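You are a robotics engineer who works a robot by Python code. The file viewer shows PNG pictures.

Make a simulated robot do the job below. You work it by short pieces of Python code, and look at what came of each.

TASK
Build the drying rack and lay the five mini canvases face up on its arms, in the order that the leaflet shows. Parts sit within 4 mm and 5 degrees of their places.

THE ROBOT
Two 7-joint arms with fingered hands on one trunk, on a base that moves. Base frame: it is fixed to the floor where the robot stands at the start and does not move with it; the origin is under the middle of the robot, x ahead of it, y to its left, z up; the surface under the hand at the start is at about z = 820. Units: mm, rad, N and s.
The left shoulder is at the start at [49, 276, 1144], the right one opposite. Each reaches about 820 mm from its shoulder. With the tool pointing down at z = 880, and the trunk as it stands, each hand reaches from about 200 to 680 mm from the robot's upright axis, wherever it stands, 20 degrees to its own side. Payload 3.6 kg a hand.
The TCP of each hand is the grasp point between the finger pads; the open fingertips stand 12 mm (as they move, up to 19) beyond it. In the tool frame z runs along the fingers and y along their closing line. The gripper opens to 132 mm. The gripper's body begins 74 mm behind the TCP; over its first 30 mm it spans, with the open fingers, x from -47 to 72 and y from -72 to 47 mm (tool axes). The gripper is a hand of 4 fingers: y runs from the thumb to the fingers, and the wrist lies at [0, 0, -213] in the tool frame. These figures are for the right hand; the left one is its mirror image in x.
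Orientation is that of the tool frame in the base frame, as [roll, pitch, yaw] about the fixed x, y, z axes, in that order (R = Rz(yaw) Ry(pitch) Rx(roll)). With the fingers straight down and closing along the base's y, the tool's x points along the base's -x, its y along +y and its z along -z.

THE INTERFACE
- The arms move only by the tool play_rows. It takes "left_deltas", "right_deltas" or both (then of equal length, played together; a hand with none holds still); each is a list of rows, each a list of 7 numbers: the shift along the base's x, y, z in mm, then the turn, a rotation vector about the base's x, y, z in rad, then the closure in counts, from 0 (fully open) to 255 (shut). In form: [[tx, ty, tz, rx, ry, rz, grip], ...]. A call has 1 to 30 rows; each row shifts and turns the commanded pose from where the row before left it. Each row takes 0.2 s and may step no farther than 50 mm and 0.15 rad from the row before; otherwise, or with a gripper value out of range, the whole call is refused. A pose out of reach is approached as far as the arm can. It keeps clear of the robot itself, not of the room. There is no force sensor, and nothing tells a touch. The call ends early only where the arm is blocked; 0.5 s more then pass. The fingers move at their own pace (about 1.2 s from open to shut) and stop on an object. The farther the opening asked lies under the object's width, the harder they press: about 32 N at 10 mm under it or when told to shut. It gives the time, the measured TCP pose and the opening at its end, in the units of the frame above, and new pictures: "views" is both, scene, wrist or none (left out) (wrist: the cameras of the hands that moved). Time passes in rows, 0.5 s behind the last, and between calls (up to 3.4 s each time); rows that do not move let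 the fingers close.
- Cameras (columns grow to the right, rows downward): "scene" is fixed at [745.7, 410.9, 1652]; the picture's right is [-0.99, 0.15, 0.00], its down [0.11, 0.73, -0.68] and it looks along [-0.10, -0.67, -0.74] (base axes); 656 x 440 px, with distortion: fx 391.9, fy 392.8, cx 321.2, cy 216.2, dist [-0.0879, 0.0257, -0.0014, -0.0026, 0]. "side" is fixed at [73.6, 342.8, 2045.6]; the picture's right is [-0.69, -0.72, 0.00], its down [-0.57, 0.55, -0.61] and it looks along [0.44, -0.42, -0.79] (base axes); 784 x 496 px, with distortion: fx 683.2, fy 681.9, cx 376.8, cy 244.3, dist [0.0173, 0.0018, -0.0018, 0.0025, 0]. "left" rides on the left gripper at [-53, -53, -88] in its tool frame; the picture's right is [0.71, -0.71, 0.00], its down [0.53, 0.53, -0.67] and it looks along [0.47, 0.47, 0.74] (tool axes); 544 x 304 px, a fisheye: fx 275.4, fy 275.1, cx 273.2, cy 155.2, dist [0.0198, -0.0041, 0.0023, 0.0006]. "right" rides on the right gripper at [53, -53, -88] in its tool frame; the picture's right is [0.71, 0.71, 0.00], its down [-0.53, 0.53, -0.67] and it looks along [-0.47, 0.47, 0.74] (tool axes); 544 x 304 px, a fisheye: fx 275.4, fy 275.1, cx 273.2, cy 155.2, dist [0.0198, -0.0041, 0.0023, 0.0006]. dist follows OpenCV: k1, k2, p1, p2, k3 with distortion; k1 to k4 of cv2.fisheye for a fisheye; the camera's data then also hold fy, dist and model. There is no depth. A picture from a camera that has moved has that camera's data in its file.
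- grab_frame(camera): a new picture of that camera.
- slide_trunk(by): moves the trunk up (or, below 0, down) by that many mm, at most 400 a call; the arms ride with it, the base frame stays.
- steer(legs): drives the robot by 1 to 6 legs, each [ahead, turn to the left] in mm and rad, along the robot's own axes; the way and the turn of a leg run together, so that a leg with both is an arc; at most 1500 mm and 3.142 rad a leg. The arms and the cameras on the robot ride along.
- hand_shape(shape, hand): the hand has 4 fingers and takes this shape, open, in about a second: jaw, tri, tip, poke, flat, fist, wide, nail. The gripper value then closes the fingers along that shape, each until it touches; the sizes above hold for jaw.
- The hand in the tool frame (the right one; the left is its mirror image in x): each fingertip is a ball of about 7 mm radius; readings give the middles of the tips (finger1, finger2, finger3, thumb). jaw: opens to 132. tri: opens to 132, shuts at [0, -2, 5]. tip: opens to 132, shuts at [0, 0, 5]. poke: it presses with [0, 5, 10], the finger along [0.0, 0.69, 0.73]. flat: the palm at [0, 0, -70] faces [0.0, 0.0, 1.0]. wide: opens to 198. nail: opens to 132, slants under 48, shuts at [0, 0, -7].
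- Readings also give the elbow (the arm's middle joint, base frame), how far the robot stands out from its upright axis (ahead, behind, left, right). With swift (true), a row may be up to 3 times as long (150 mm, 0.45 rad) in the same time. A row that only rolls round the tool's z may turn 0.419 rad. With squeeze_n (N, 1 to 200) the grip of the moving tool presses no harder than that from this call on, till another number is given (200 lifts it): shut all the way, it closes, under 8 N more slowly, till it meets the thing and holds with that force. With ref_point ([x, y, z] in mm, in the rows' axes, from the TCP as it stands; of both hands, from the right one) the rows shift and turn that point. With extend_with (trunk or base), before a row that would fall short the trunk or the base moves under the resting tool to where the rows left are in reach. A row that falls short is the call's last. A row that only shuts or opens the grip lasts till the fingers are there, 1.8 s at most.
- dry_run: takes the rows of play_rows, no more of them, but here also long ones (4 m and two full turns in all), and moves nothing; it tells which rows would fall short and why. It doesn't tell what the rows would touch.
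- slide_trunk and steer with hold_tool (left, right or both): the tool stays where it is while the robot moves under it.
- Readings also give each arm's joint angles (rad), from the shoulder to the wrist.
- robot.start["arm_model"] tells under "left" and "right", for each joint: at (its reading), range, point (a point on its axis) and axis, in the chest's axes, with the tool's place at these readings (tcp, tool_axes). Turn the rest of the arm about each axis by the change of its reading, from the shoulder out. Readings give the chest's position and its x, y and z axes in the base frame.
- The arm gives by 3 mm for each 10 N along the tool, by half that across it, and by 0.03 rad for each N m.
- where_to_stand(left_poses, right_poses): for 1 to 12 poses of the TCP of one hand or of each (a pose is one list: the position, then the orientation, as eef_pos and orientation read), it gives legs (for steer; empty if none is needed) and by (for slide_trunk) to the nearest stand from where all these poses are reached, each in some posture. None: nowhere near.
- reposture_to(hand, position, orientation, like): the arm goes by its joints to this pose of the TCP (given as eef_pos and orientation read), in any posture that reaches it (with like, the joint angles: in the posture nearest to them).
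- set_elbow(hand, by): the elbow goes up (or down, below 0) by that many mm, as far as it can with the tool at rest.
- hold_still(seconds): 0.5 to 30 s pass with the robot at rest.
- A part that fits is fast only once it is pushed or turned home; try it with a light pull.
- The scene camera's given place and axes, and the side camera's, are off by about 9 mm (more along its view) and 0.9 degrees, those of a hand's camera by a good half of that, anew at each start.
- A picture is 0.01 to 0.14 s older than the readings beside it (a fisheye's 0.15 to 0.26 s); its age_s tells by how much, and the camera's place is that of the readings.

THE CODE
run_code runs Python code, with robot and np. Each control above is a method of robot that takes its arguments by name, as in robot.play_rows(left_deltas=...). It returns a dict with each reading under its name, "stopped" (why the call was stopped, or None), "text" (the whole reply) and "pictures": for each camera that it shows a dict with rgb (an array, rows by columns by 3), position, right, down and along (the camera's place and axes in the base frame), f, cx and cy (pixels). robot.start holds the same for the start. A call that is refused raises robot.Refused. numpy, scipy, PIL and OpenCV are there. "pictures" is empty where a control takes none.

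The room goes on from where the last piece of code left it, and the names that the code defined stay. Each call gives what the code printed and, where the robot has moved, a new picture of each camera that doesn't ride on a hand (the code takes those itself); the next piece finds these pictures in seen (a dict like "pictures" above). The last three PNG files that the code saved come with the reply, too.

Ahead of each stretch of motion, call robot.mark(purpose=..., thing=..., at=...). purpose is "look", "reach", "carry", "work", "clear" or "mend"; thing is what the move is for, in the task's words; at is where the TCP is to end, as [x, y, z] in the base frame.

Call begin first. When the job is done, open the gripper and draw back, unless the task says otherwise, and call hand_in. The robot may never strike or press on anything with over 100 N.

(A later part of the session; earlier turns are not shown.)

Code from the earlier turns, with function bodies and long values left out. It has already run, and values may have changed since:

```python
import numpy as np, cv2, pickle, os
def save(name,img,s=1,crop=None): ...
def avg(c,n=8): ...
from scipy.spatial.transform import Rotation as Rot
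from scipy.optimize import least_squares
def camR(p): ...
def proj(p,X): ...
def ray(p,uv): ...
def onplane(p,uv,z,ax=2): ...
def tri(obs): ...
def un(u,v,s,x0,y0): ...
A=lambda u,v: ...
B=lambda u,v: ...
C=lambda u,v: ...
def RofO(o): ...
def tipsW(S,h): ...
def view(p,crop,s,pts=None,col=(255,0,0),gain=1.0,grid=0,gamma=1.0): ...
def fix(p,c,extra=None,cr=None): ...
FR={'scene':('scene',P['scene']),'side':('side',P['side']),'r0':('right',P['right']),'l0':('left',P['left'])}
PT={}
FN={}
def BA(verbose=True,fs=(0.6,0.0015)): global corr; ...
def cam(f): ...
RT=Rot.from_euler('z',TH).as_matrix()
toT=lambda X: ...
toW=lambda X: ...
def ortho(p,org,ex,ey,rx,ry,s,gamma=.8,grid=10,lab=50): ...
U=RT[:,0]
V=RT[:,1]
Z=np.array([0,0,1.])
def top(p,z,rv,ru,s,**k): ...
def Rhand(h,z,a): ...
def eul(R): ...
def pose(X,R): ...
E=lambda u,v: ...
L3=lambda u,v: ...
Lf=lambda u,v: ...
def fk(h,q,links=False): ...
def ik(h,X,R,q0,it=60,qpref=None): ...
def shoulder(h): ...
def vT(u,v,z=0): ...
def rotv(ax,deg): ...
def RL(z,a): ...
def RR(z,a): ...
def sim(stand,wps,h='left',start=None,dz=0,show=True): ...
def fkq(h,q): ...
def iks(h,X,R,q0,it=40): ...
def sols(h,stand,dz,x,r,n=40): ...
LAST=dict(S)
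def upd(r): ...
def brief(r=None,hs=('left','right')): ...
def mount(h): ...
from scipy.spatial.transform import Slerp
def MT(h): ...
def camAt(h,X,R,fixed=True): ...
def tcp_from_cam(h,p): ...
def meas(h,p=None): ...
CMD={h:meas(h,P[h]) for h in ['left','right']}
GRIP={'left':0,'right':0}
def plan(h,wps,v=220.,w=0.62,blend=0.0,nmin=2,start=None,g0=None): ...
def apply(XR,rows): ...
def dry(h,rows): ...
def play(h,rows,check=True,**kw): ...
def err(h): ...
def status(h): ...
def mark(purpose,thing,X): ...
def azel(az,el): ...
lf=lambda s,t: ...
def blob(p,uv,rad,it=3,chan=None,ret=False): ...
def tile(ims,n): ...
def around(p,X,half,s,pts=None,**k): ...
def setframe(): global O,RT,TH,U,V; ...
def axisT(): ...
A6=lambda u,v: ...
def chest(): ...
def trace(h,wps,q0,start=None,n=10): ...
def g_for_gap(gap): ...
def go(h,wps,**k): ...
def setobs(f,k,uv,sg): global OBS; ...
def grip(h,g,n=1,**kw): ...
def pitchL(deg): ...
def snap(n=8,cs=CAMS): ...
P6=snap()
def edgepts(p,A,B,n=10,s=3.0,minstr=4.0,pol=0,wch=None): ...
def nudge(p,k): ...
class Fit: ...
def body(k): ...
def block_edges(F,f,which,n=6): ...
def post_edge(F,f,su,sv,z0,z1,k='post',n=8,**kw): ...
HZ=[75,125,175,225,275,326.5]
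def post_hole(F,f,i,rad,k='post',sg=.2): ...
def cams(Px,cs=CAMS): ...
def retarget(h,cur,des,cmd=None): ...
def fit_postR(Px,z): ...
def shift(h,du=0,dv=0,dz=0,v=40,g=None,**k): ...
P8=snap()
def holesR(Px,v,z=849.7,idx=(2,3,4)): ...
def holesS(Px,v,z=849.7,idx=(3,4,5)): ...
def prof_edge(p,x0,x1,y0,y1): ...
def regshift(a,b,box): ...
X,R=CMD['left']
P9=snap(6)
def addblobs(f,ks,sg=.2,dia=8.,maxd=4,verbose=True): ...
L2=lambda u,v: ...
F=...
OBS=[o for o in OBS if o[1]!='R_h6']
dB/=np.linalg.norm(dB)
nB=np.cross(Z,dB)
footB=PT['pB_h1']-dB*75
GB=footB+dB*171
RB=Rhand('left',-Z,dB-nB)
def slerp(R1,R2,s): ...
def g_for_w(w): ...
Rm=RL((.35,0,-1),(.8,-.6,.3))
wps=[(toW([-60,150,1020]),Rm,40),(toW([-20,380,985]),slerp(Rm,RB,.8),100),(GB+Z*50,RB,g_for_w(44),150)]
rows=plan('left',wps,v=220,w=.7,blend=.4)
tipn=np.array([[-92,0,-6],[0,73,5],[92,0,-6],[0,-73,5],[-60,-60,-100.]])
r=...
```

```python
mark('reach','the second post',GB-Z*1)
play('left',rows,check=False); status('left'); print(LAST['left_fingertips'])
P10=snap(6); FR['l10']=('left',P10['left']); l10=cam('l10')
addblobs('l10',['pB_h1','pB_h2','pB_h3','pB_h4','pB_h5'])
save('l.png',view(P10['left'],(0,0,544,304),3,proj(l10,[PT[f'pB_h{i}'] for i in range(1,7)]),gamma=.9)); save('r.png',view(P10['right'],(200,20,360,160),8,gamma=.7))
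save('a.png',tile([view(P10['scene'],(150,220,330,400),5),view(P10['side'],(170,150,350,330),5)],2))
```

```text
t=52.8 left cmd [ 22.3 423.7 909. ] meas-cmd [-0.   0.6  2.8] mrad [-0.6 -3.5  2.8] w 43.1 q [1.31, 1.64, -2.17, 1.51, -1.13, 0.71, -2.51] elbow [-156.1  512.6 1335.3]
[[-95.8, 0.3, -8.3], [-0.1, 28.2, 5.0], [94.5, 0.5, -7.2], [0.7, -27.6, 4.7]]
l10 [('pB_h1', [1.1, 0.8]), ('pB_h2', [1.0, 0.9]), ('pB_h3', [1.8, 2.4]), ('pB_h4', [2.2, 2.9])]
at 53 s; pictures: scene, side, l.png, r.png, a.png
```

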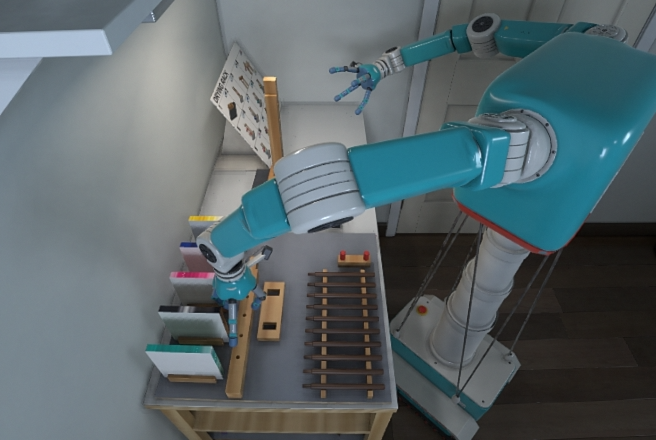

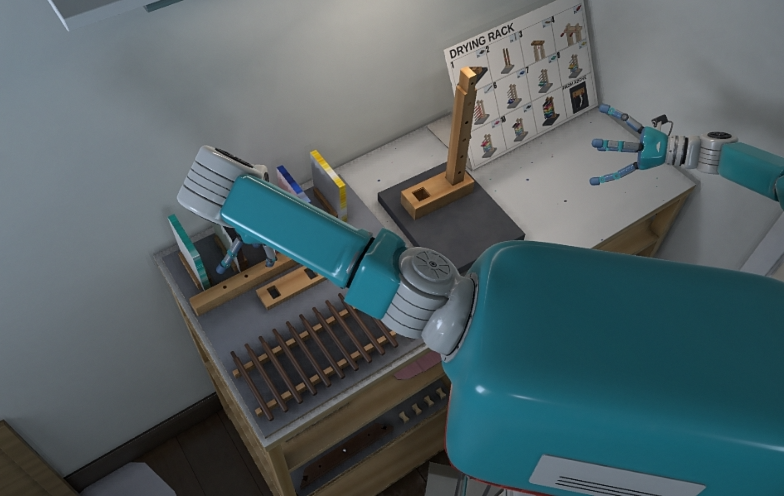

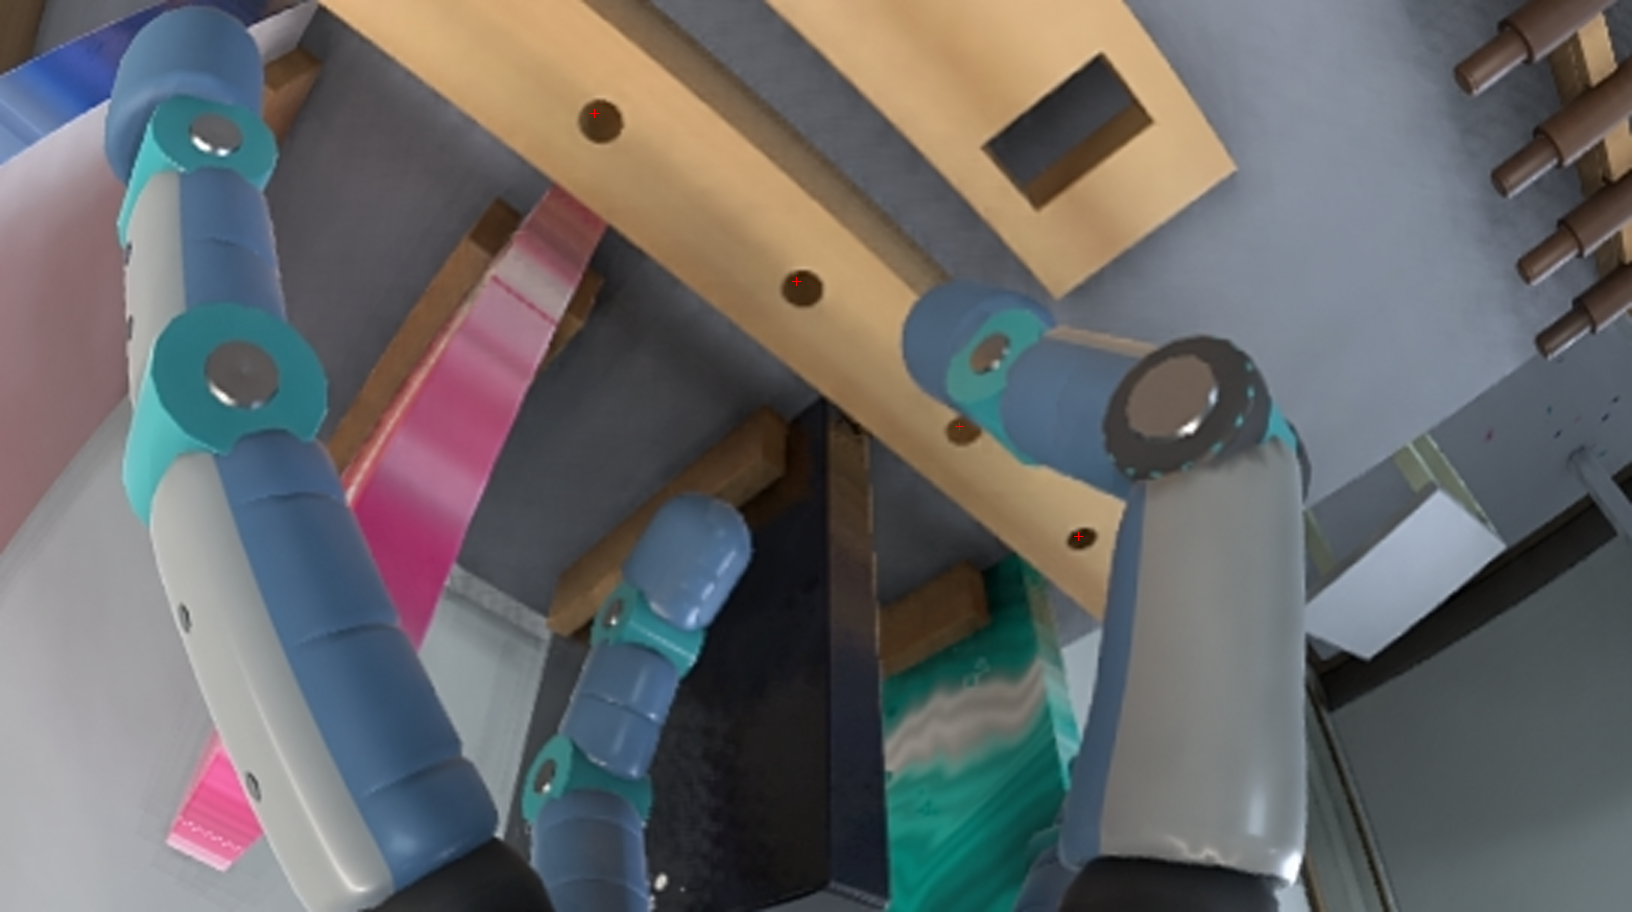

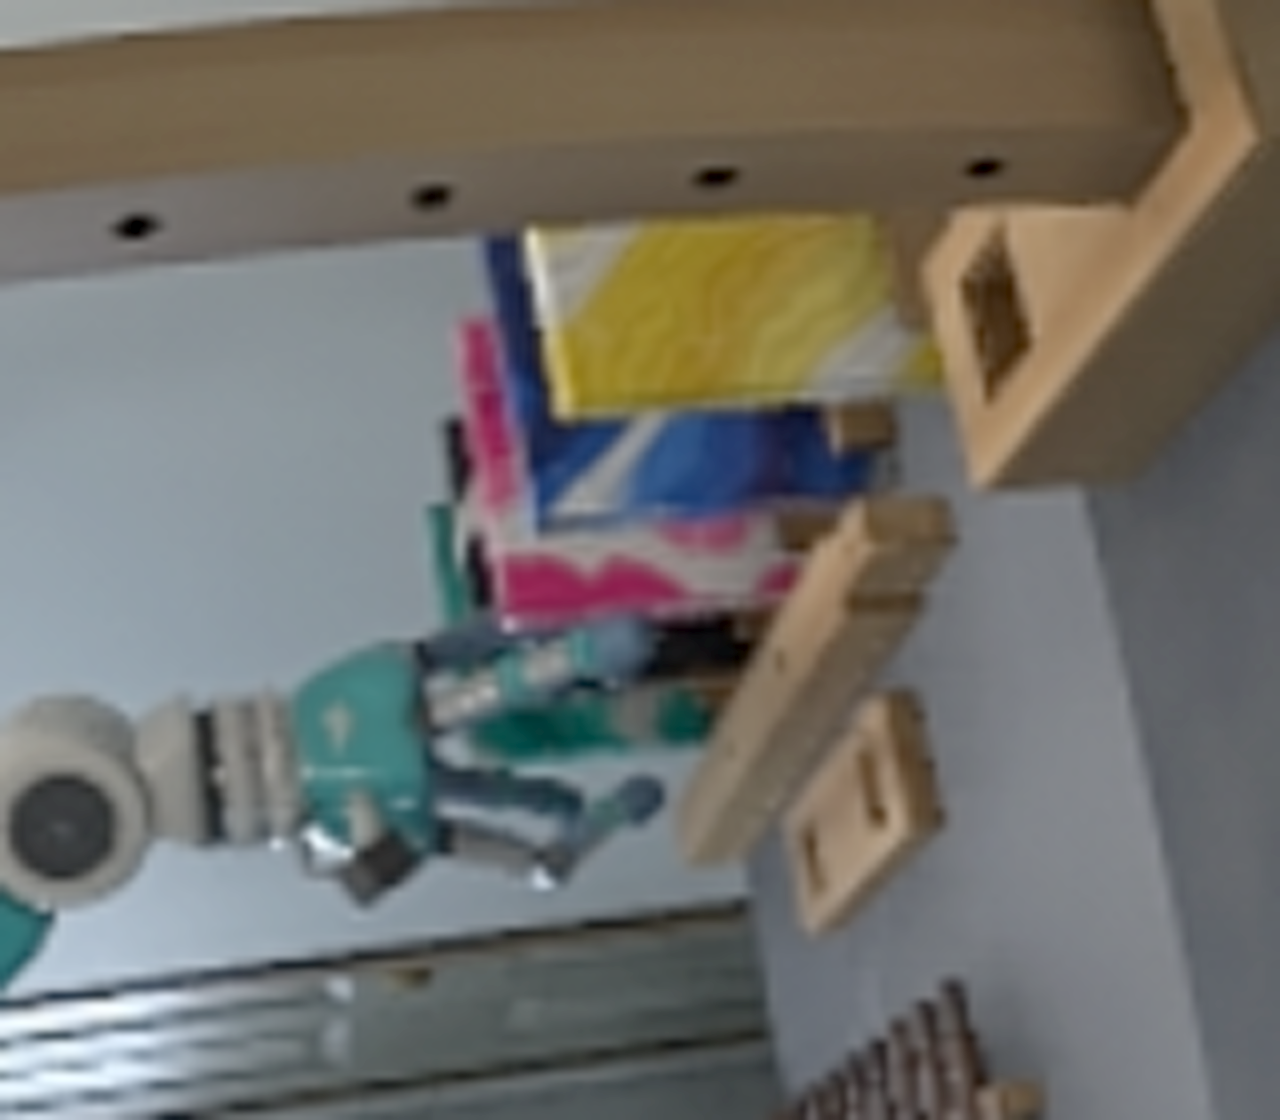

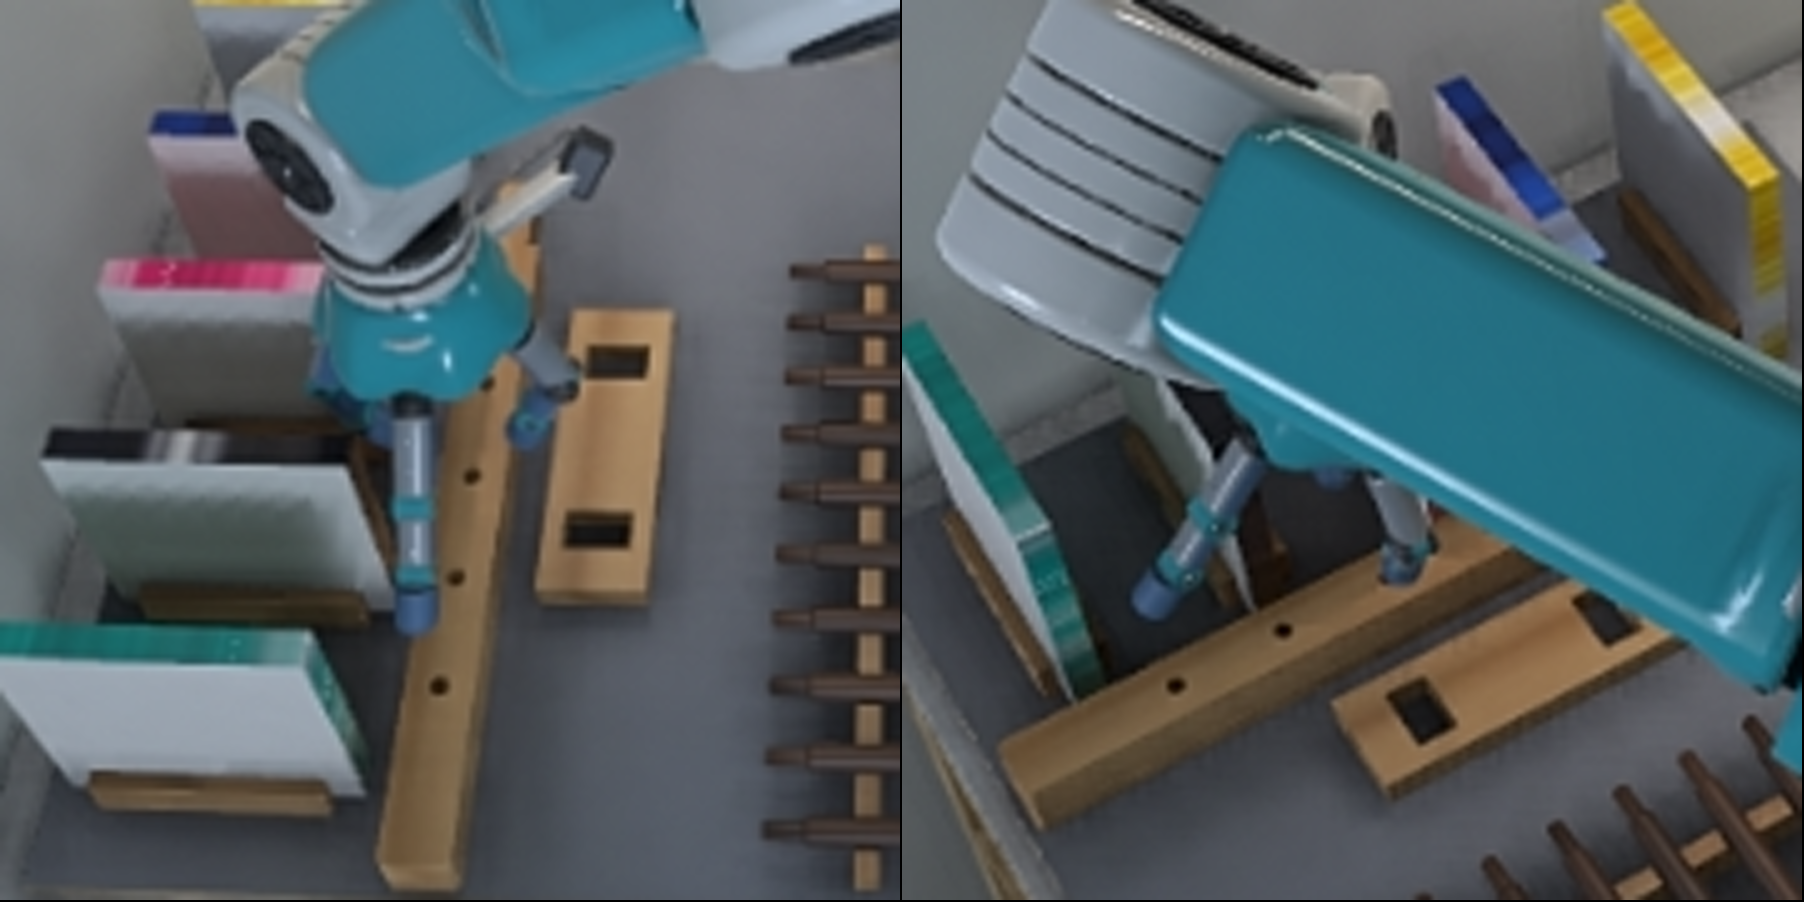

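```python
CMD['left']=(CMD['left'][0]+Z*1.9,CMD['left'][1])
setobs('l10','pB_h2',None,0)
FR['side10']=('side',P10['side']); PT['R_h6']=toW([-15,-45,1176]); addblobs('side10',['R_h1','R_h2','R_h3','R_h4','R_h5'],.2)
BA(); print(FN['l10']*[1,1,1,1e3,1e3,1e3],FN['l4']*[1,1,1,1e3,1e3,1e3]); l10=cam('l10')
for k in PT:
    if k.startswith(('R_','pB','sock','qA')): print(k,toT(PT[k]),end='; ')
print()
CV0={'yellow':(122,212.5),'blue':(119,297),'pink':(115,383),'black':(113.5,466),'green':(110,551)}
pri={k:([u-1,v,892.5,0,0,41],[4,4,1,25,5,15]) for k,(u,v) in CV0.items()}; pri['dim']=([63.5,8,63.5],[2,2,2])
F=Fit({'scene':cam('scene'),'side':cam('side'),'l10':l10,'l1':cam('l1'),'r2':cam('r2')},pri,campri={f:(.3,.4) for f in ['scene','side','l10','l1','r2']})
def cedge(F,f,k,a,b,n=6,**kw):
    B_=body(k); F.edge(f,lambda x:(B_(x,np.array(a)*x['dim']),B_(x,np.array(b)*x['dim'])),n=n,**kw)
for k in CV0:
    for f in ['scene','side']:
        cedge(F,f,k,(-.8,1,1),(.8,1,1)); cedge(F,f,k,(-.8,-1,1),(.8,-1,1)); cedge(F,f,k,(1,-.5,1),(1,.5,1),n=2)
        cedge(F,f,k,(1,1,.9),(1,1,0.2),n=4); cedge(F,f,k,(-1,-1,.9),(-1,-1,0.),n=4)
    cedge(F,'side',k,(-1,1,.9),(-1,1,-.6),n=6)
for k in ['pink','black']:
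    for s in(-1,1): cedge(F,'l10',k,(-1,s,-.6),(-1,s,.55),n=8)
cedge(F,'l10','black',(-1,-.7,1),(-1,.7,1),n=3)
for k in ['blue','pink','black','green']: cedge(F,'l1',k,(-1,1,.9),(-1,1,-.2))
cedge(F,'r2','yellow',(-.8,1,1),(.8,1,1)); cedge(F,'r2','yellow',(1,-1,.8),(1,-1,-.5)); cedge(F,'r2','yellow',(-1,1,.8),(-1,1,-.2))
F.solve(show=list(CV0)+['dim'],searches=(3,2,1.5)); FCV=F
save('a.png',F.draw('side',(155,140,360,300),7)); save('b.png',F.draw('l10',(40,40,330,304),4)); save('c.png',F.draw('scene',(135,205,255,390),6))
```

```text
side10 [('R_h1', [-0.2, 0.1]), ('R_h2', [-0.2, -0.0]), ('R_h3', [-0.1, -0.2]), ('R_h4', [0.2, -0.2]), ('R_h5', [0.4, -0.4])]
scene [-2.3 -0.6 -0.1] [18.3  3.4 10.7] sd [1.6 1.3 1.1 1.3 1.5 1. ]
side [-4.1 -5.4  0.1] [-9.7 -4.1 -1.4] sd [1.6 1.8 1.2 1.3 1.1 0.7]
right [-5.  -0.7 -4.6] [-5.7  8.5 -1.5] sd [0.6 0.5 0.6 1.  1.3 1.4]
left [ 1.1 -3.4 -4.6] [ 6.8  1.4 -2.5] sd [0.4 0.4 0.4 1.6 1.1 1.2]
rms 0.348043216431406
[-0.3 -0.5 -0.6  0.  -0.7  1.2] [-0.4  0.3 -2.  -0.  -0.7 -0.2]
pB_h1 [ 18.2 520.2 858.9]; pB_h2 [ 20.5 470.5 858.9]; pB_h3 [ 22.7 420.6 859. ]; pB_h4 [ 25.1 370.9 858.9]; pB_h5 [ 27.2 320.9 859. ]; pB_h6 [ 29.6 269.3 859.1]; sockL [  0.2  44.9 889.7]; sockR [  0.4 -44.8 889.6]; qA_h1 [-65.7 170.9 858.8]; qA_h2 [-15.6 172.2 859.1]; qA_h3 [ 33.9 173.1 859.1]; R_h1 [-14.3 -45.  924.7]; R_h2 [-14.3 -45.2 974.5]; R_h3 [ -14.4  -45.3 1024.5]; R_h4 [ -14.4  -45.  1074.1]; R_h5 [ -14.7  -45.9 1124.2]; R_h6 [ -15.  -45. 1176.]; 
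  yellow [122.35, 213.81, 893.13, 5.22, 1.13, 40.98] sd [0.37, 0.44, 0.57, 7.01, 4.19, 3.72]
  blue [118.81, 298.85, 892.8, 12.46, 1.13, 41.82] sd [0.36, 0.43, 0.59, 7.04, 4.33, 3.89]
  pink [115.42, 383.5, 892.47, 16.08, 1.04, 46.06] sd [0.36, 0.32, 0.58, 3.43, 4.35, 3.47]
  black [112.49, 467.72, 892.03, 6.99, -1.11, 36.89] sd [0.3, 0.38, 0.54, 4.45, 3.43, 3.21]
  green [109.66, 552.23, 891.96, 1.97, -0.5, 40.54] sd [0.39, 0.4, 0.63, 5.63, 4.54, 3.17]
  dim [63.33, 7.49, 63.07] sd [0.14, 0.05, 0.57]
at 53 s; pictures: a.png, b.png, c.png
```

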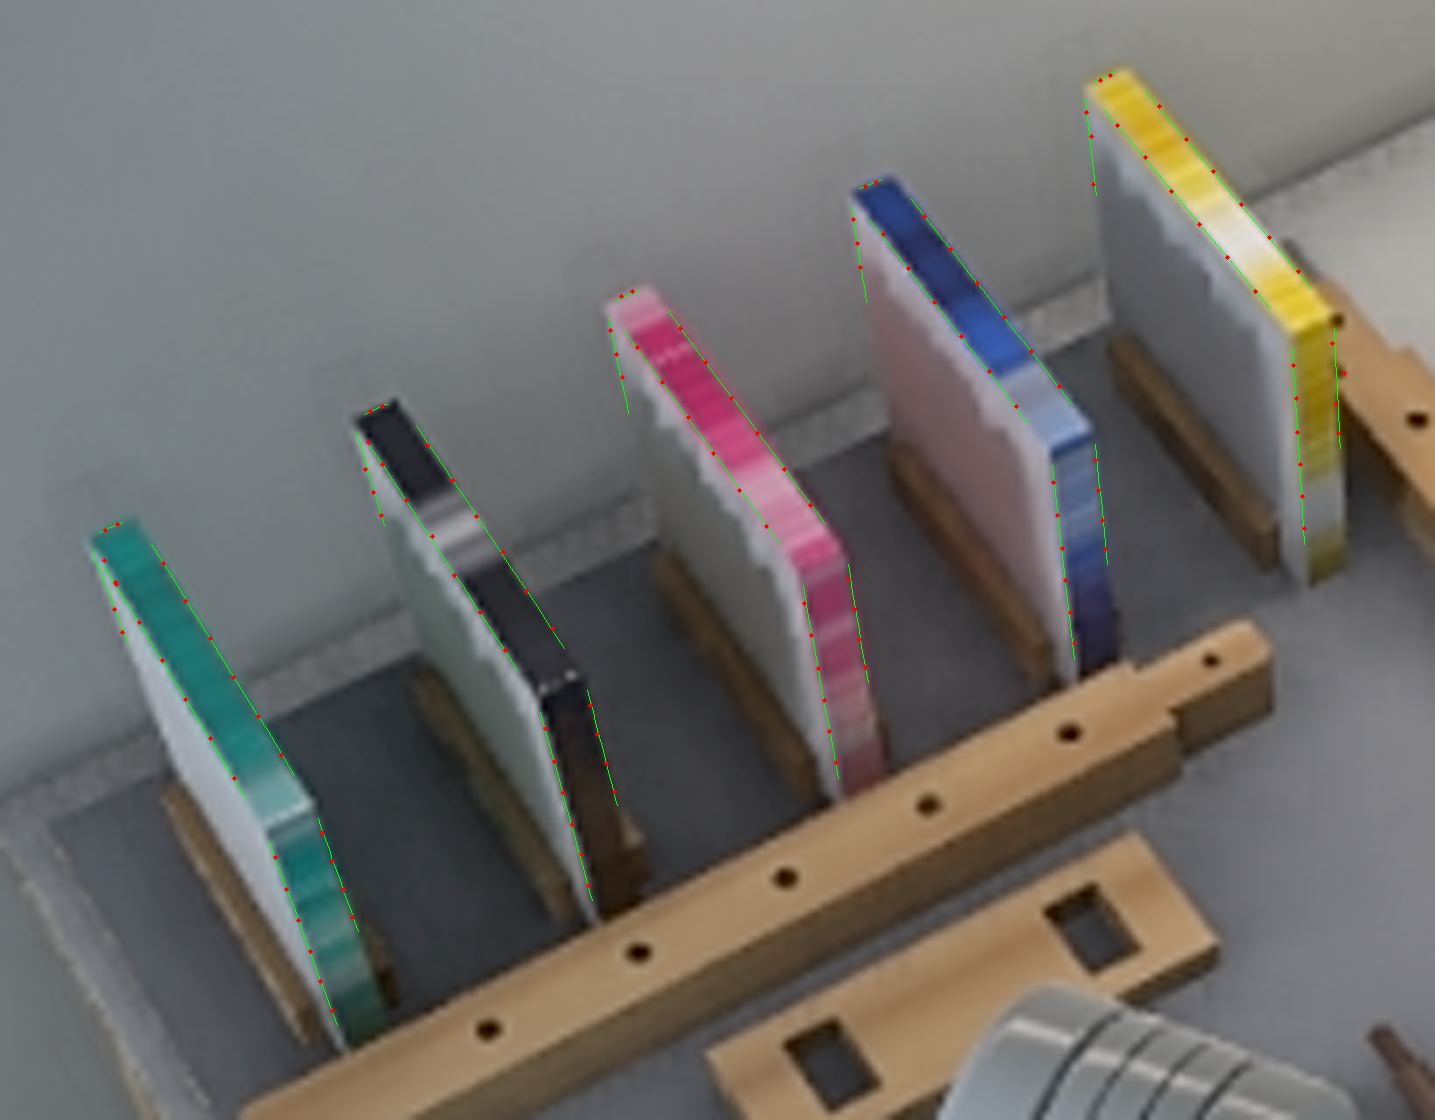

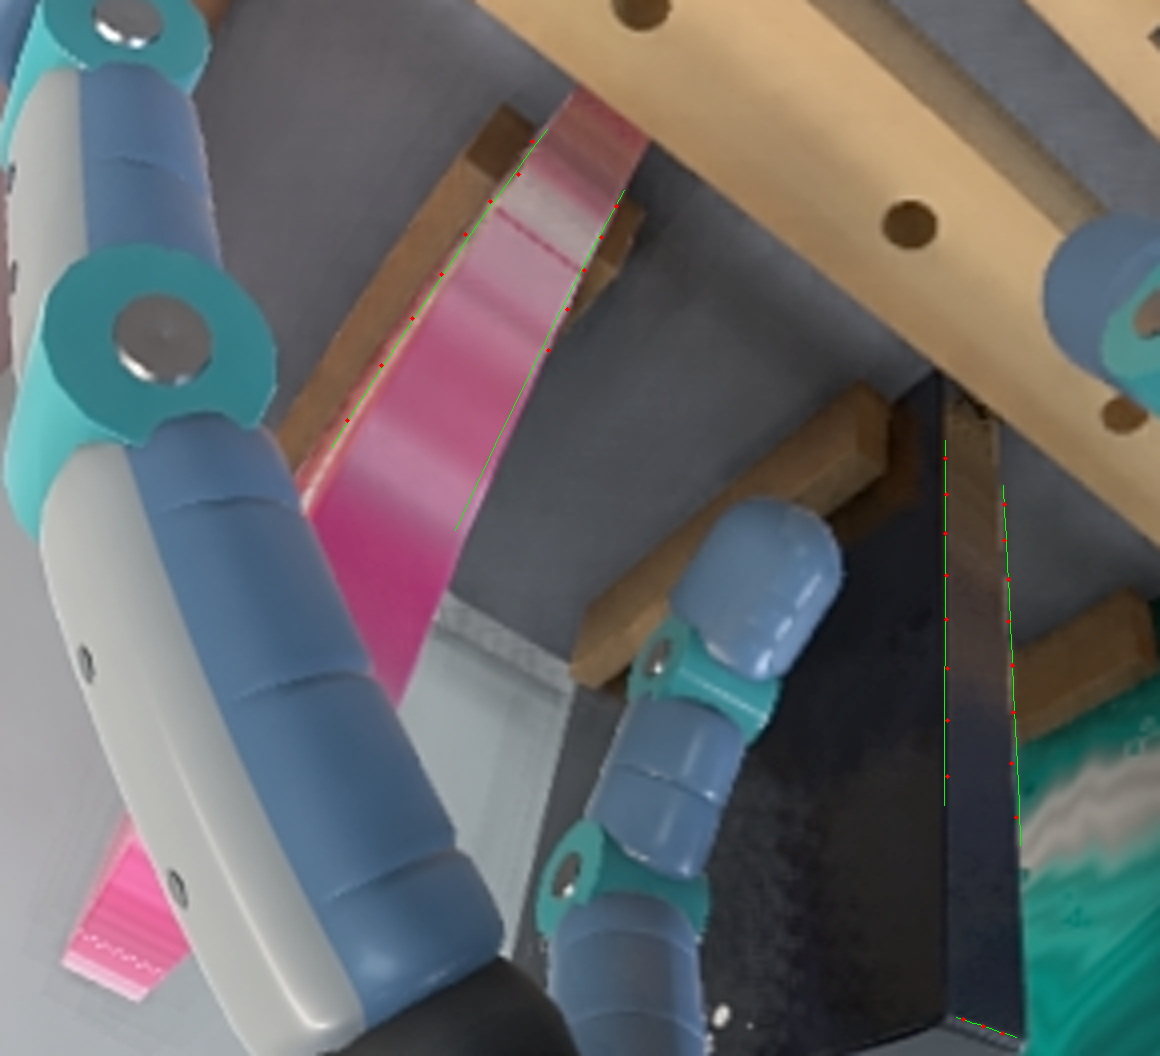

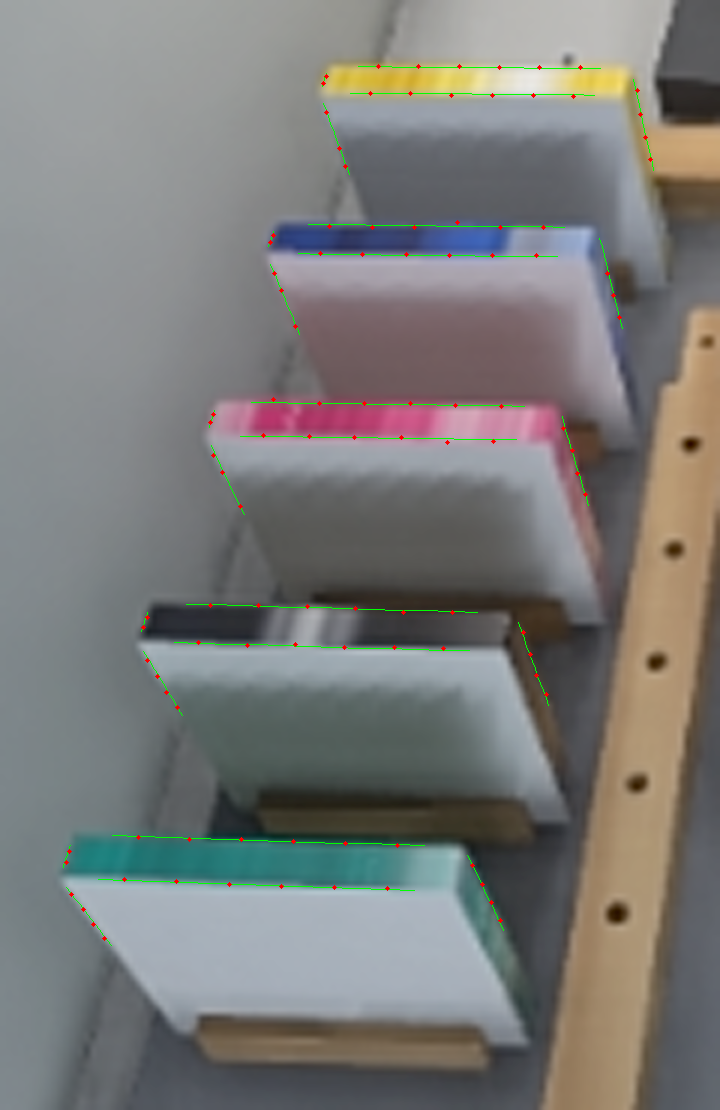

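```python
dB=PT['pB_h5']-PT['pB_h1']; dB[2]=0; dB/=np.linalg.norm(dB); nB=np.cross(Z,dB)
footB=PT['pB_h1']-dB*75; GB=footB+dB*172.5-nB*1.8; GB[2]=858.3; print(toT(GB))
RB=rotv(dB,3)@Rhand('left',-Z,dB-nB); print(RB[:,2]@RT)
go('left',[(GB+Z*30,RB,None,90),(GB,RB,None,50)]); status('left')
Pa=snap(4)
save('a.png',tile([view(Pa['left'],(0,0,544,304),2),view(Pa['right'],(220,50,356,126),8,gamma=.7)],1))
```

```text
[ 20.8 422.8 858.3]
[ 0.1  0.  -1. ]
t=54.3 left cmd [ 20.8 422.8 858.3] meas-cmd [ 0.4  0.8 -0.1] mrad [ 2.4 -1.8  2.2] w 44.6 q [1.18, 1.53, -2.17, 1.46, -1.16, 0.52, -2.45] elbow [-143.8  493.4 1307.4]
at 54 s; pictures: scene, side, a.png
```

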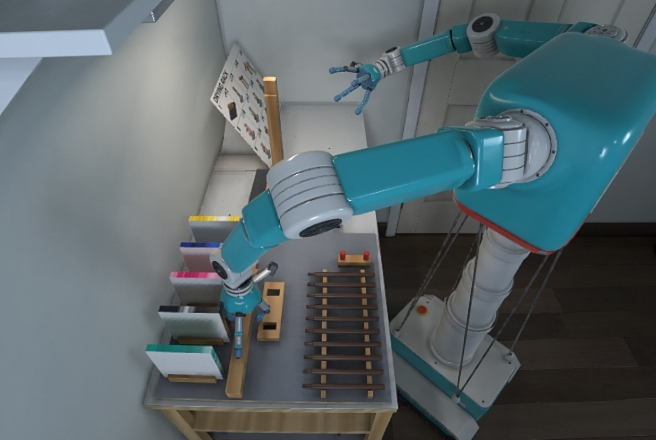

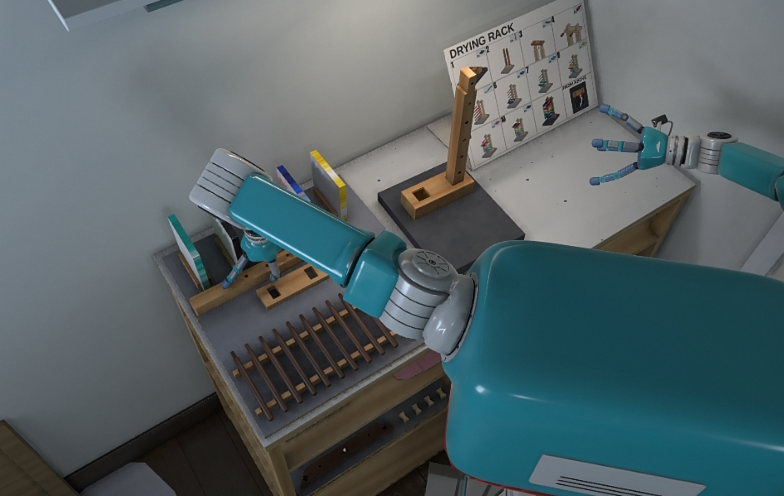

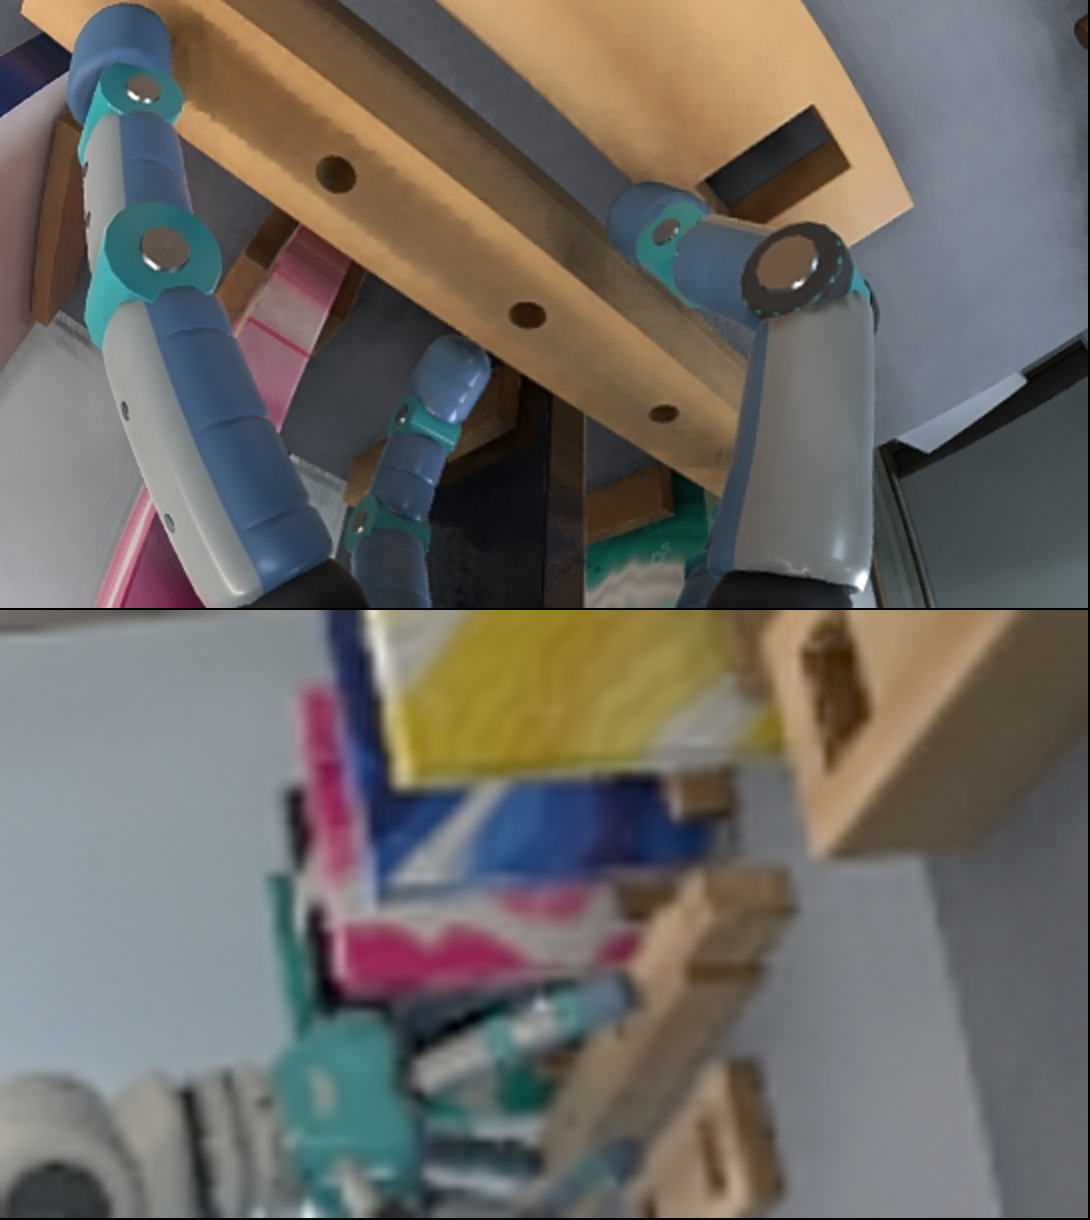

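```python
def camTool(h): return camAt(h,np.zeros(3),np.eye(3))
def inhand_holes(p,idx,rads,guess):
    """post in the tool frame from its holes: returns point of h3 and direction"""
    c=camTool('left'); c['rgb']=p['rgb']
    obs=np.array([blob(c,g,r) for g,r in zip(guess,rads)])
    def f(x):
        d=np.array([-1,x[3],x[4]]); d/=np.linalg.norm(d); return (proj(c,[x[:3]+d*49.85*(i-2) for i in idx])-obs).ravel()
    o=least_squares(f,[0,0,0,0,0]); return o.x,np.round(o.fun,2),obs
x,rs,ob=inhand_holes(Pa['left'],[3,2,1],[15,13,10],[L2(335,174),L2(527,314),L2(663,412)]); print(np.round(x,3).tolist(),rs.tolist(),LAST['left_fingertips'])
```

```text
[-2.333, 1.866, -0.093, 0.003, 0.006] [-0.01, 0.01, 0.02, -0.03, -0.01, 0.02] [[-95.8, 0.3, -8.3], [-0.1, 28.2, 5.0], [94.5, 0.5, -7.2], [0.0, -28.8, 5.6]]
at 54 s; pictures: none, as the robot has not moved
```

```python
shift('left',0,0,-1.5,v=15,nmin=1); grip('left',255); status('left'); print(LAST['left_fingertips'])
Pa=snap(4,['left']); x,rs,ob=inhand_holes(Pa['left'],[3,2,1],[15,13,10],ob); print(np.round(x,3).tolist(),rs.tolist())
mark('carry','the second post',toW([0,45,1075]))
X,R=CMD['left']; go('left',[(X+vT(-2,0,15),R,None,50),(X+vT(-12,0,40),R,None,90)]); status('left'); print(LAST['left_fingertips'])
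Pb=snap(4); x,rs,ob=inhand_holes(Pb['left'],[3,2,1],[15,13,10],ob); print(np.round(x,3).tolist(),rs.tolist())
save('a.png',tile([view(Pb['left'],(0,0,544,304),2),view(Pb['right'],(220,50,356,126),8,gamma=.7)],1))
```

```text
t=56.7 left cmd [ 20.8 422.8 856.8] meas-cmd [ 0.2  1.3 -0.6] mrad [-0.7 -1.9  1.6] w 28.3 q [1.18, 1.52, -2.17, 1.46, -1.15, 0.52, -2.45] elbow [-141.8  490.4 1309.4]
[[-94.5, 0.3, -7.4], [0.5, 19.6, 4.1], [94.2, 0.4, -7.9], [0.5, -18.2, 4.5]]
[-2.557, 1.844, -2.834, 0.001, 0.006] [-0.02, 0.02, 0.03, -0.05, -0.02, 0.03]
t=58.1 left cmd [  8.8 422.8 896.8] meas-cmd [ 1.1  0.3 -0.6] mrad [ 0.8 -2.9  1.8] w 27.9 q [1.21, 1.66, -2.08, 1.6, -1.31, 0.62, -2.35] elbow [-163.   520.7 1331.4]
[[-94.0, -0.2, -7.3], [0.5, 19.6, 4.1], [94.2, 0.4, -7.9], [-0.3, -17.9, 4.2]]
[-2.603, 1.416, -3.232, 0.003, 0.008] [-0.03, 0.04, 0.06, -0.09, -0.04, 0.05]
at 58 s; pictures: scene, side, a.png
```

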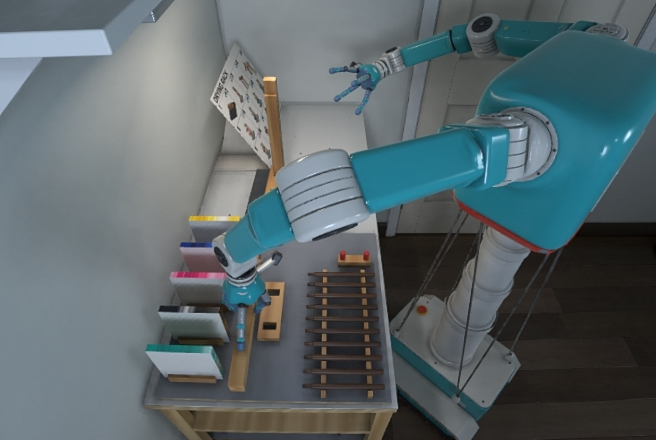

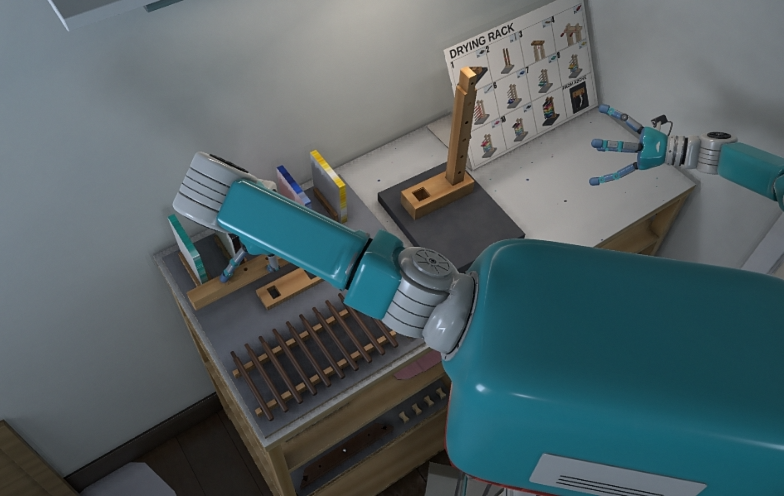

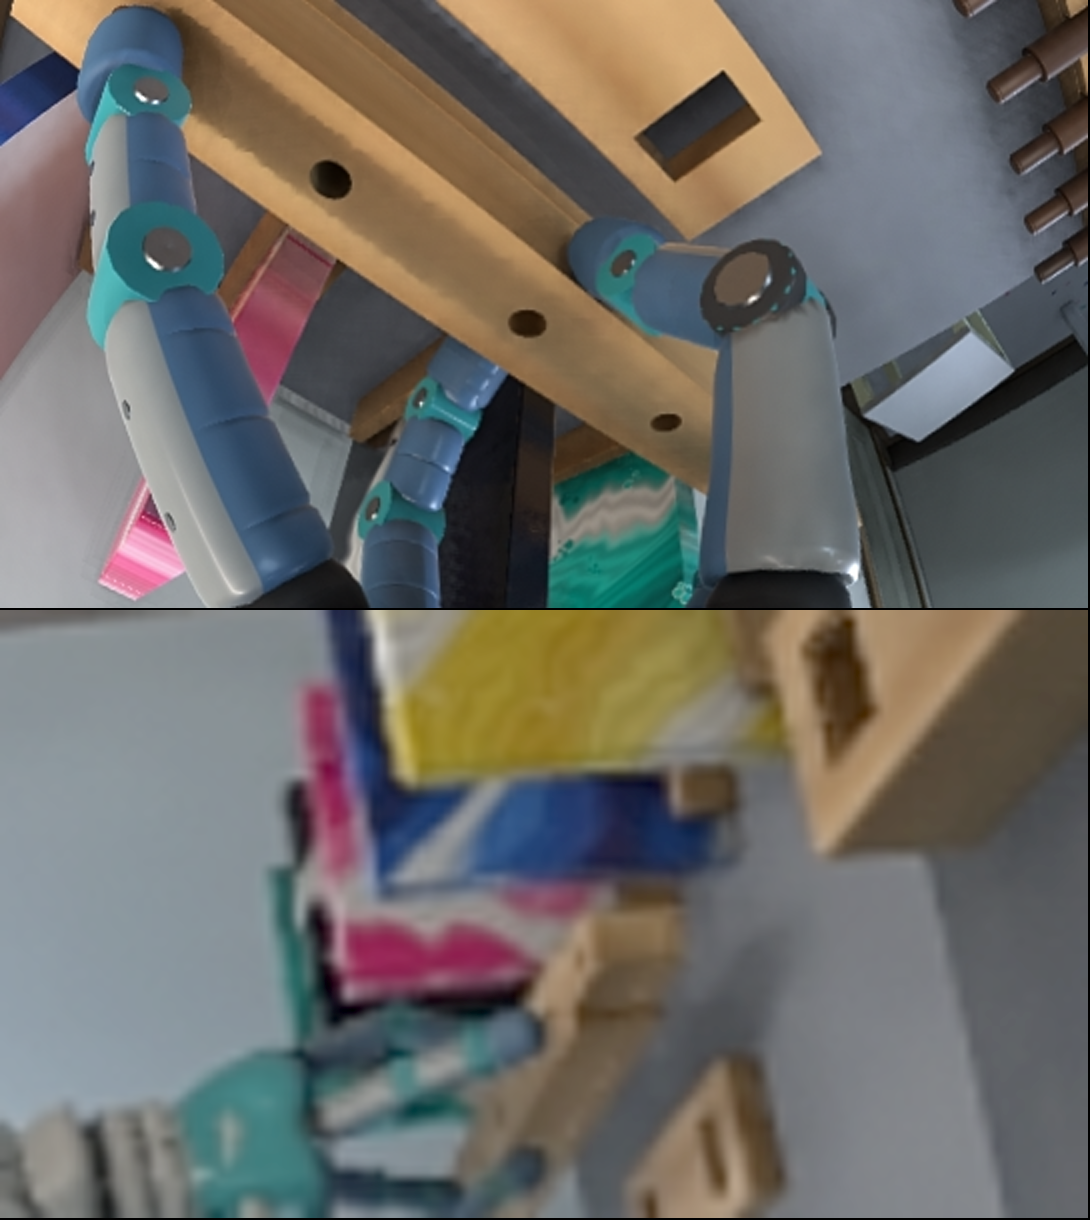

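```python
RBf=np.c_[-Z,V,U]; X,R=CMD['left']
wps=[(toW([-40,400,965]),slerp(R,RBf,.12)),(toW([-45,250,1050]),slerp(R,RBf,.58)),(toW([-25,100,1085]),slerp(R,RBf,.94)),(toW([-11.8,43.8,1074]),RBf,None,120)]
rows=plan('left',wps,v=170,w=.55,blend=.4); print(len(rows),dry('left',rows))
trace('left',[(str(i),w[0],w[1]) for i,w in enumerate(wps)],LAST['left_joint angles'])
pts=np.array([[172,1,12],[-173,1,12],[0,55,-30],[0,0,-213]])
for i in range(0,len(rows)+1,2):
    x,r=apply(CMD['left'],rows[:i]); print(i,toT(x+pts@r.T).round().tolist())
```

```text
24 left hand would fall short: row 13, 14, 15, 16, 17, 18, 19, 20, 21, 22, 23 (row 13: joint 5 at its end (1 is at the shoulder); short by 12.0 mm and 0.07 rad; another posture of the arm reaches the last pose; with extend_with the robot looks for a place from which the rows are in reach)
0        [1.33, 1.97, -2.06, 2.03, -1.73, 0.59, -1.86] err 0.0 0.0 minmargin 0.47 elbow [-225.6  580.2 1371.2]
1        [-0.16, 1.49, -0.29, 2.47, -2.84, 1.2, -0.4] err 28.3 0.14 minmargin 0.02 elbow [-222.1  594.6 1240.8]
2        [1.71, 0.73, -2.37, 2.06, -2.7, 1.91, 1.11] err 0.0 0.0 minmargin 0.02 elbow [-139.9  226.2 1349.3]
3        [1.64, 0.58, -2.28, 1.77, -2.64, 1.9, 1.08] err 0.0 0.0 minmargin 0.1 elbow [-155.1  187.8 1315.3]
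0 [[3.0, 595.0, 885.0], [18.0, 250.0, 885.0], [62.0, 425.0, 930.0], [-2.0, 422.0, 1110.0]]
2 [[-12.0, 589.0, 894.0], [13.0, 245.0, 905.0], [51.0, 423.0, 945.0], [-19.0, 423.0, 1123.0]]
4 [[-51.0, 568.0, 915.0], [2.0, 231.0, 963.0], [20.0, 414.0, 989.0], [-67.0, 424.0, 1159.0]]
6 [[-78.0, 529.0, 922.0], [5.0, 209.0, 1019.0], [0.0, 395.0, 1023.0], [-108.0, 413.0, 1179.0]]
8 [[-88.0, 480.0, 917.0], [17.0, 187.0, 1066.0], [-10.0, 369.0, 1043.0], [-140.0, 393.0, 1182.0]]
10 [[-93.0, 427.0, 913.0], [23.0, 169.0, 1112.0], [-21.0, 343.0, 1062.0], [-170.0, 366.0, 1179.0]]
12 [[-93.0, 370.0, 912.0], [24.0, 156.0, 1155.0], [-33.0, 315.0, 1078.0], [-198.0, 332.0, 1172.0]]
14 [[-84.0, 306.0, 909.0], [22.0, 140.0, 1192.0], [-41.0, 280.0, 1087.0], [-218.0, 287.0, 1158.0]]
16 [[-67.0, 237.0, 906.0], [18.0, 121.0, 1219.0], [-45.0, 239.0, 1090.0], [-230.0, 231.0, 1137.0]]
18 [[-45.0, 169.0, 908.0], [9.0, 103.0, 1242.0], [-49.0, 195.0, 1091.0], [-237.0, 169.0, 1117.0]]
20 [[-22.0, 104.0, 909.0], [1.0, 79.0, 1252.0], [-48.0, 148.0, 1087.0], [-234.0, 105.0, 1096.0]]
22 [[-5.0, 58.0, 904.0], [0.0, 53.0, 1249.0], [-44.0, 110.0, 1077.0], [-227.0, 58.0, 1079.0]]
24 [[0.0, 45.0, 902.0], [0.0, 45.0, 1247.0], [-42.0, 99.0, 1074.0], [-225.0, 44.0, 1074.0]]
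at 58 s; pictures: scene, side
```

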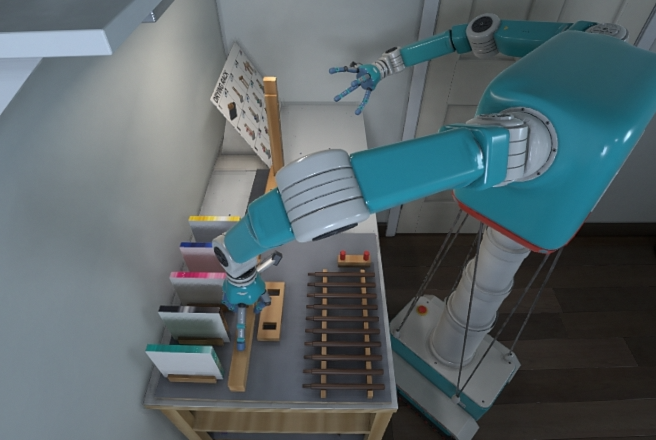

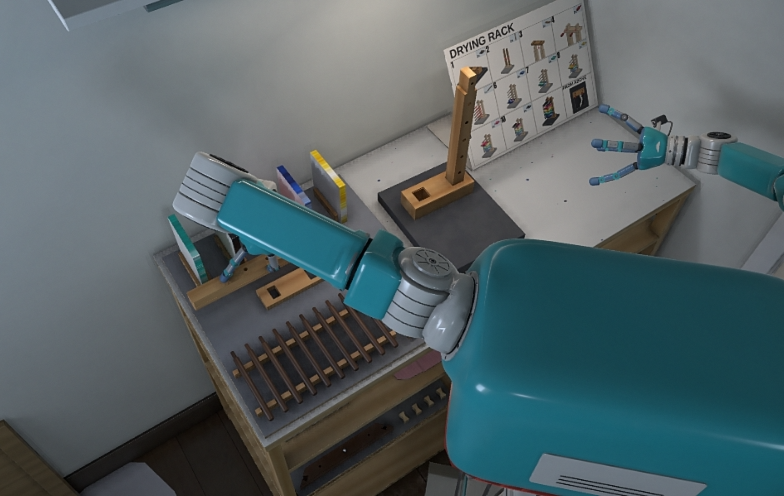

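```python
Rdn=np.c_[-U,V,-Z]
def RBp(yaw,pit): return rotv(V,-pit)@rotv(Z,yaw-90)@Rdn
wps=[(toW([-25,385,985]),RBp(12,3)),(toW([-20,200,1035]),RBp(68,15)),(toW([-15,85,1082]),RBp(90,62)),(toW([-11.8,43.8,1074]),RBf,None,120)]
rows=plan('left',wps,v=170,w=.6,blend=.4); print(len(rows),dry('left',rows))
trace('left',[(str(i),w[0],w[1]) for i,w in enumerate(wps)],LAST['left_joint angles'])
for i in range(0,len(rows)+1,2):
    x,r=apply(CMD['left'],rows[:i]); print(i,toT(x+pts@r.T).round().tolist())
```

```text
27 every row is in reach
0        [1.43, 1.85, -2.02, 1.89, -1.49, 0.89, -1.97] err 0.0 0.0 minmargin 0.48 elbow [-197.8  554.2 1368. ]
1        [1.59, 1.48, -1.88, 1.96, -1.74, 1.07, -0.37] err 0.0 0.0 minmargin 0.52 elbow [-136.8  450.9 1371.2]
2        [1.57, 1.02, -1.88, 2.05, -2.55, 1.67, 0.73] err 0.0 0.0 minmargin 0.31 elbow [-115.   312.  1338.6]
3        [1.49, 0.68, -2.07, 1.77, -2.84, 1.98, 0.89] err 0.0 0.0 minmargin 0.02 elbow [-136.1  223.2 1283.2]
0 [[3.0, 595.0, 885.0], [18.0, 250.0, 885.0], [62.0, 425.0, 930.0], [-2.0, 422.0, 1110.0]]
2 [[-8.0, 588.0, 900.0], [17.0, 244.0, 901.0], [56.0, 420.0, 945.0], [-8.0, 416.0, 1125.0]]
4 [[-41.0, 565.0, 943.0], [17.0, 224.0, 947.0], [39.0, 404.0, 990.0], [-26.0, 395.0, 1170.0]]
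6 [[-79.0, 522.0, 972.0], [36.0, 197.0, 985.0], [26.0, 379.0, 1024.0], [-41.0, 363.0, 1202.0]]
8 [[-112.0, 462.0, 976.0], [71.0, 171.0, 1007.0], [19.0, 347.0, 1038.0], [-50.0, 322.0, 1215.0]]
10 [[-140.0, 393.0, 979.0], [102.0, 153.0, 1029.0], [11.0, 313.0, 1051.0], [-60.0, 279.0, 1225.0]]
12 [[-161.0, 319.0, 980.0], [126.0, 141.0, 1051.0], [0.0, 277.0, 1062.0], [-70.0, 233.0, 1234.0]]
14 [[-166.0, 254.0, 972.0], [137.0, 131.0, 1084.0], [-11.0, 243.0, 1073.0], [-92.0, 195.0, 1239.0]]
16 [[-153.0, 204.0, 953.0], [131.0, 118.0, 1129.0], [-21.0, 215.0, 1082.0], [-129.0, 168.0, 1233.0]]
18 [[-131.0, 156.0, 937.0], [115.0, 105.0, 1174.0], [-30.0, 186.0, 1089.0], [-164.0, 138.0, 1218.0]]
20 [[-102.0, 110.0, 926.0], [91.0, 92.0, 1212.0], [-38.0, 156.0, 1094.0], [-192.0, 105.0, 1194.0]]
22 [[-65.0, 77.0, 915.0], [60.0, 76.0, 1236.0], [-42.0, 131.0, 1090.0], [-213.0, 76.0, 1156.0]]
24 [[-25.0, 57.0, 904.0], [24.0, 57.0, 1246.0], [-42.0, 111.0, 1081.0], [-224.0, 56.0, 1107.0]]
26 [[-2.0, 46.0, 902.0], [3.0, 46.0, 1247.0], [-42.0, 100.0, 1075.0], [-225.0, 45.0, 1077.0]]
at 58 s; pictures: scene, side
```

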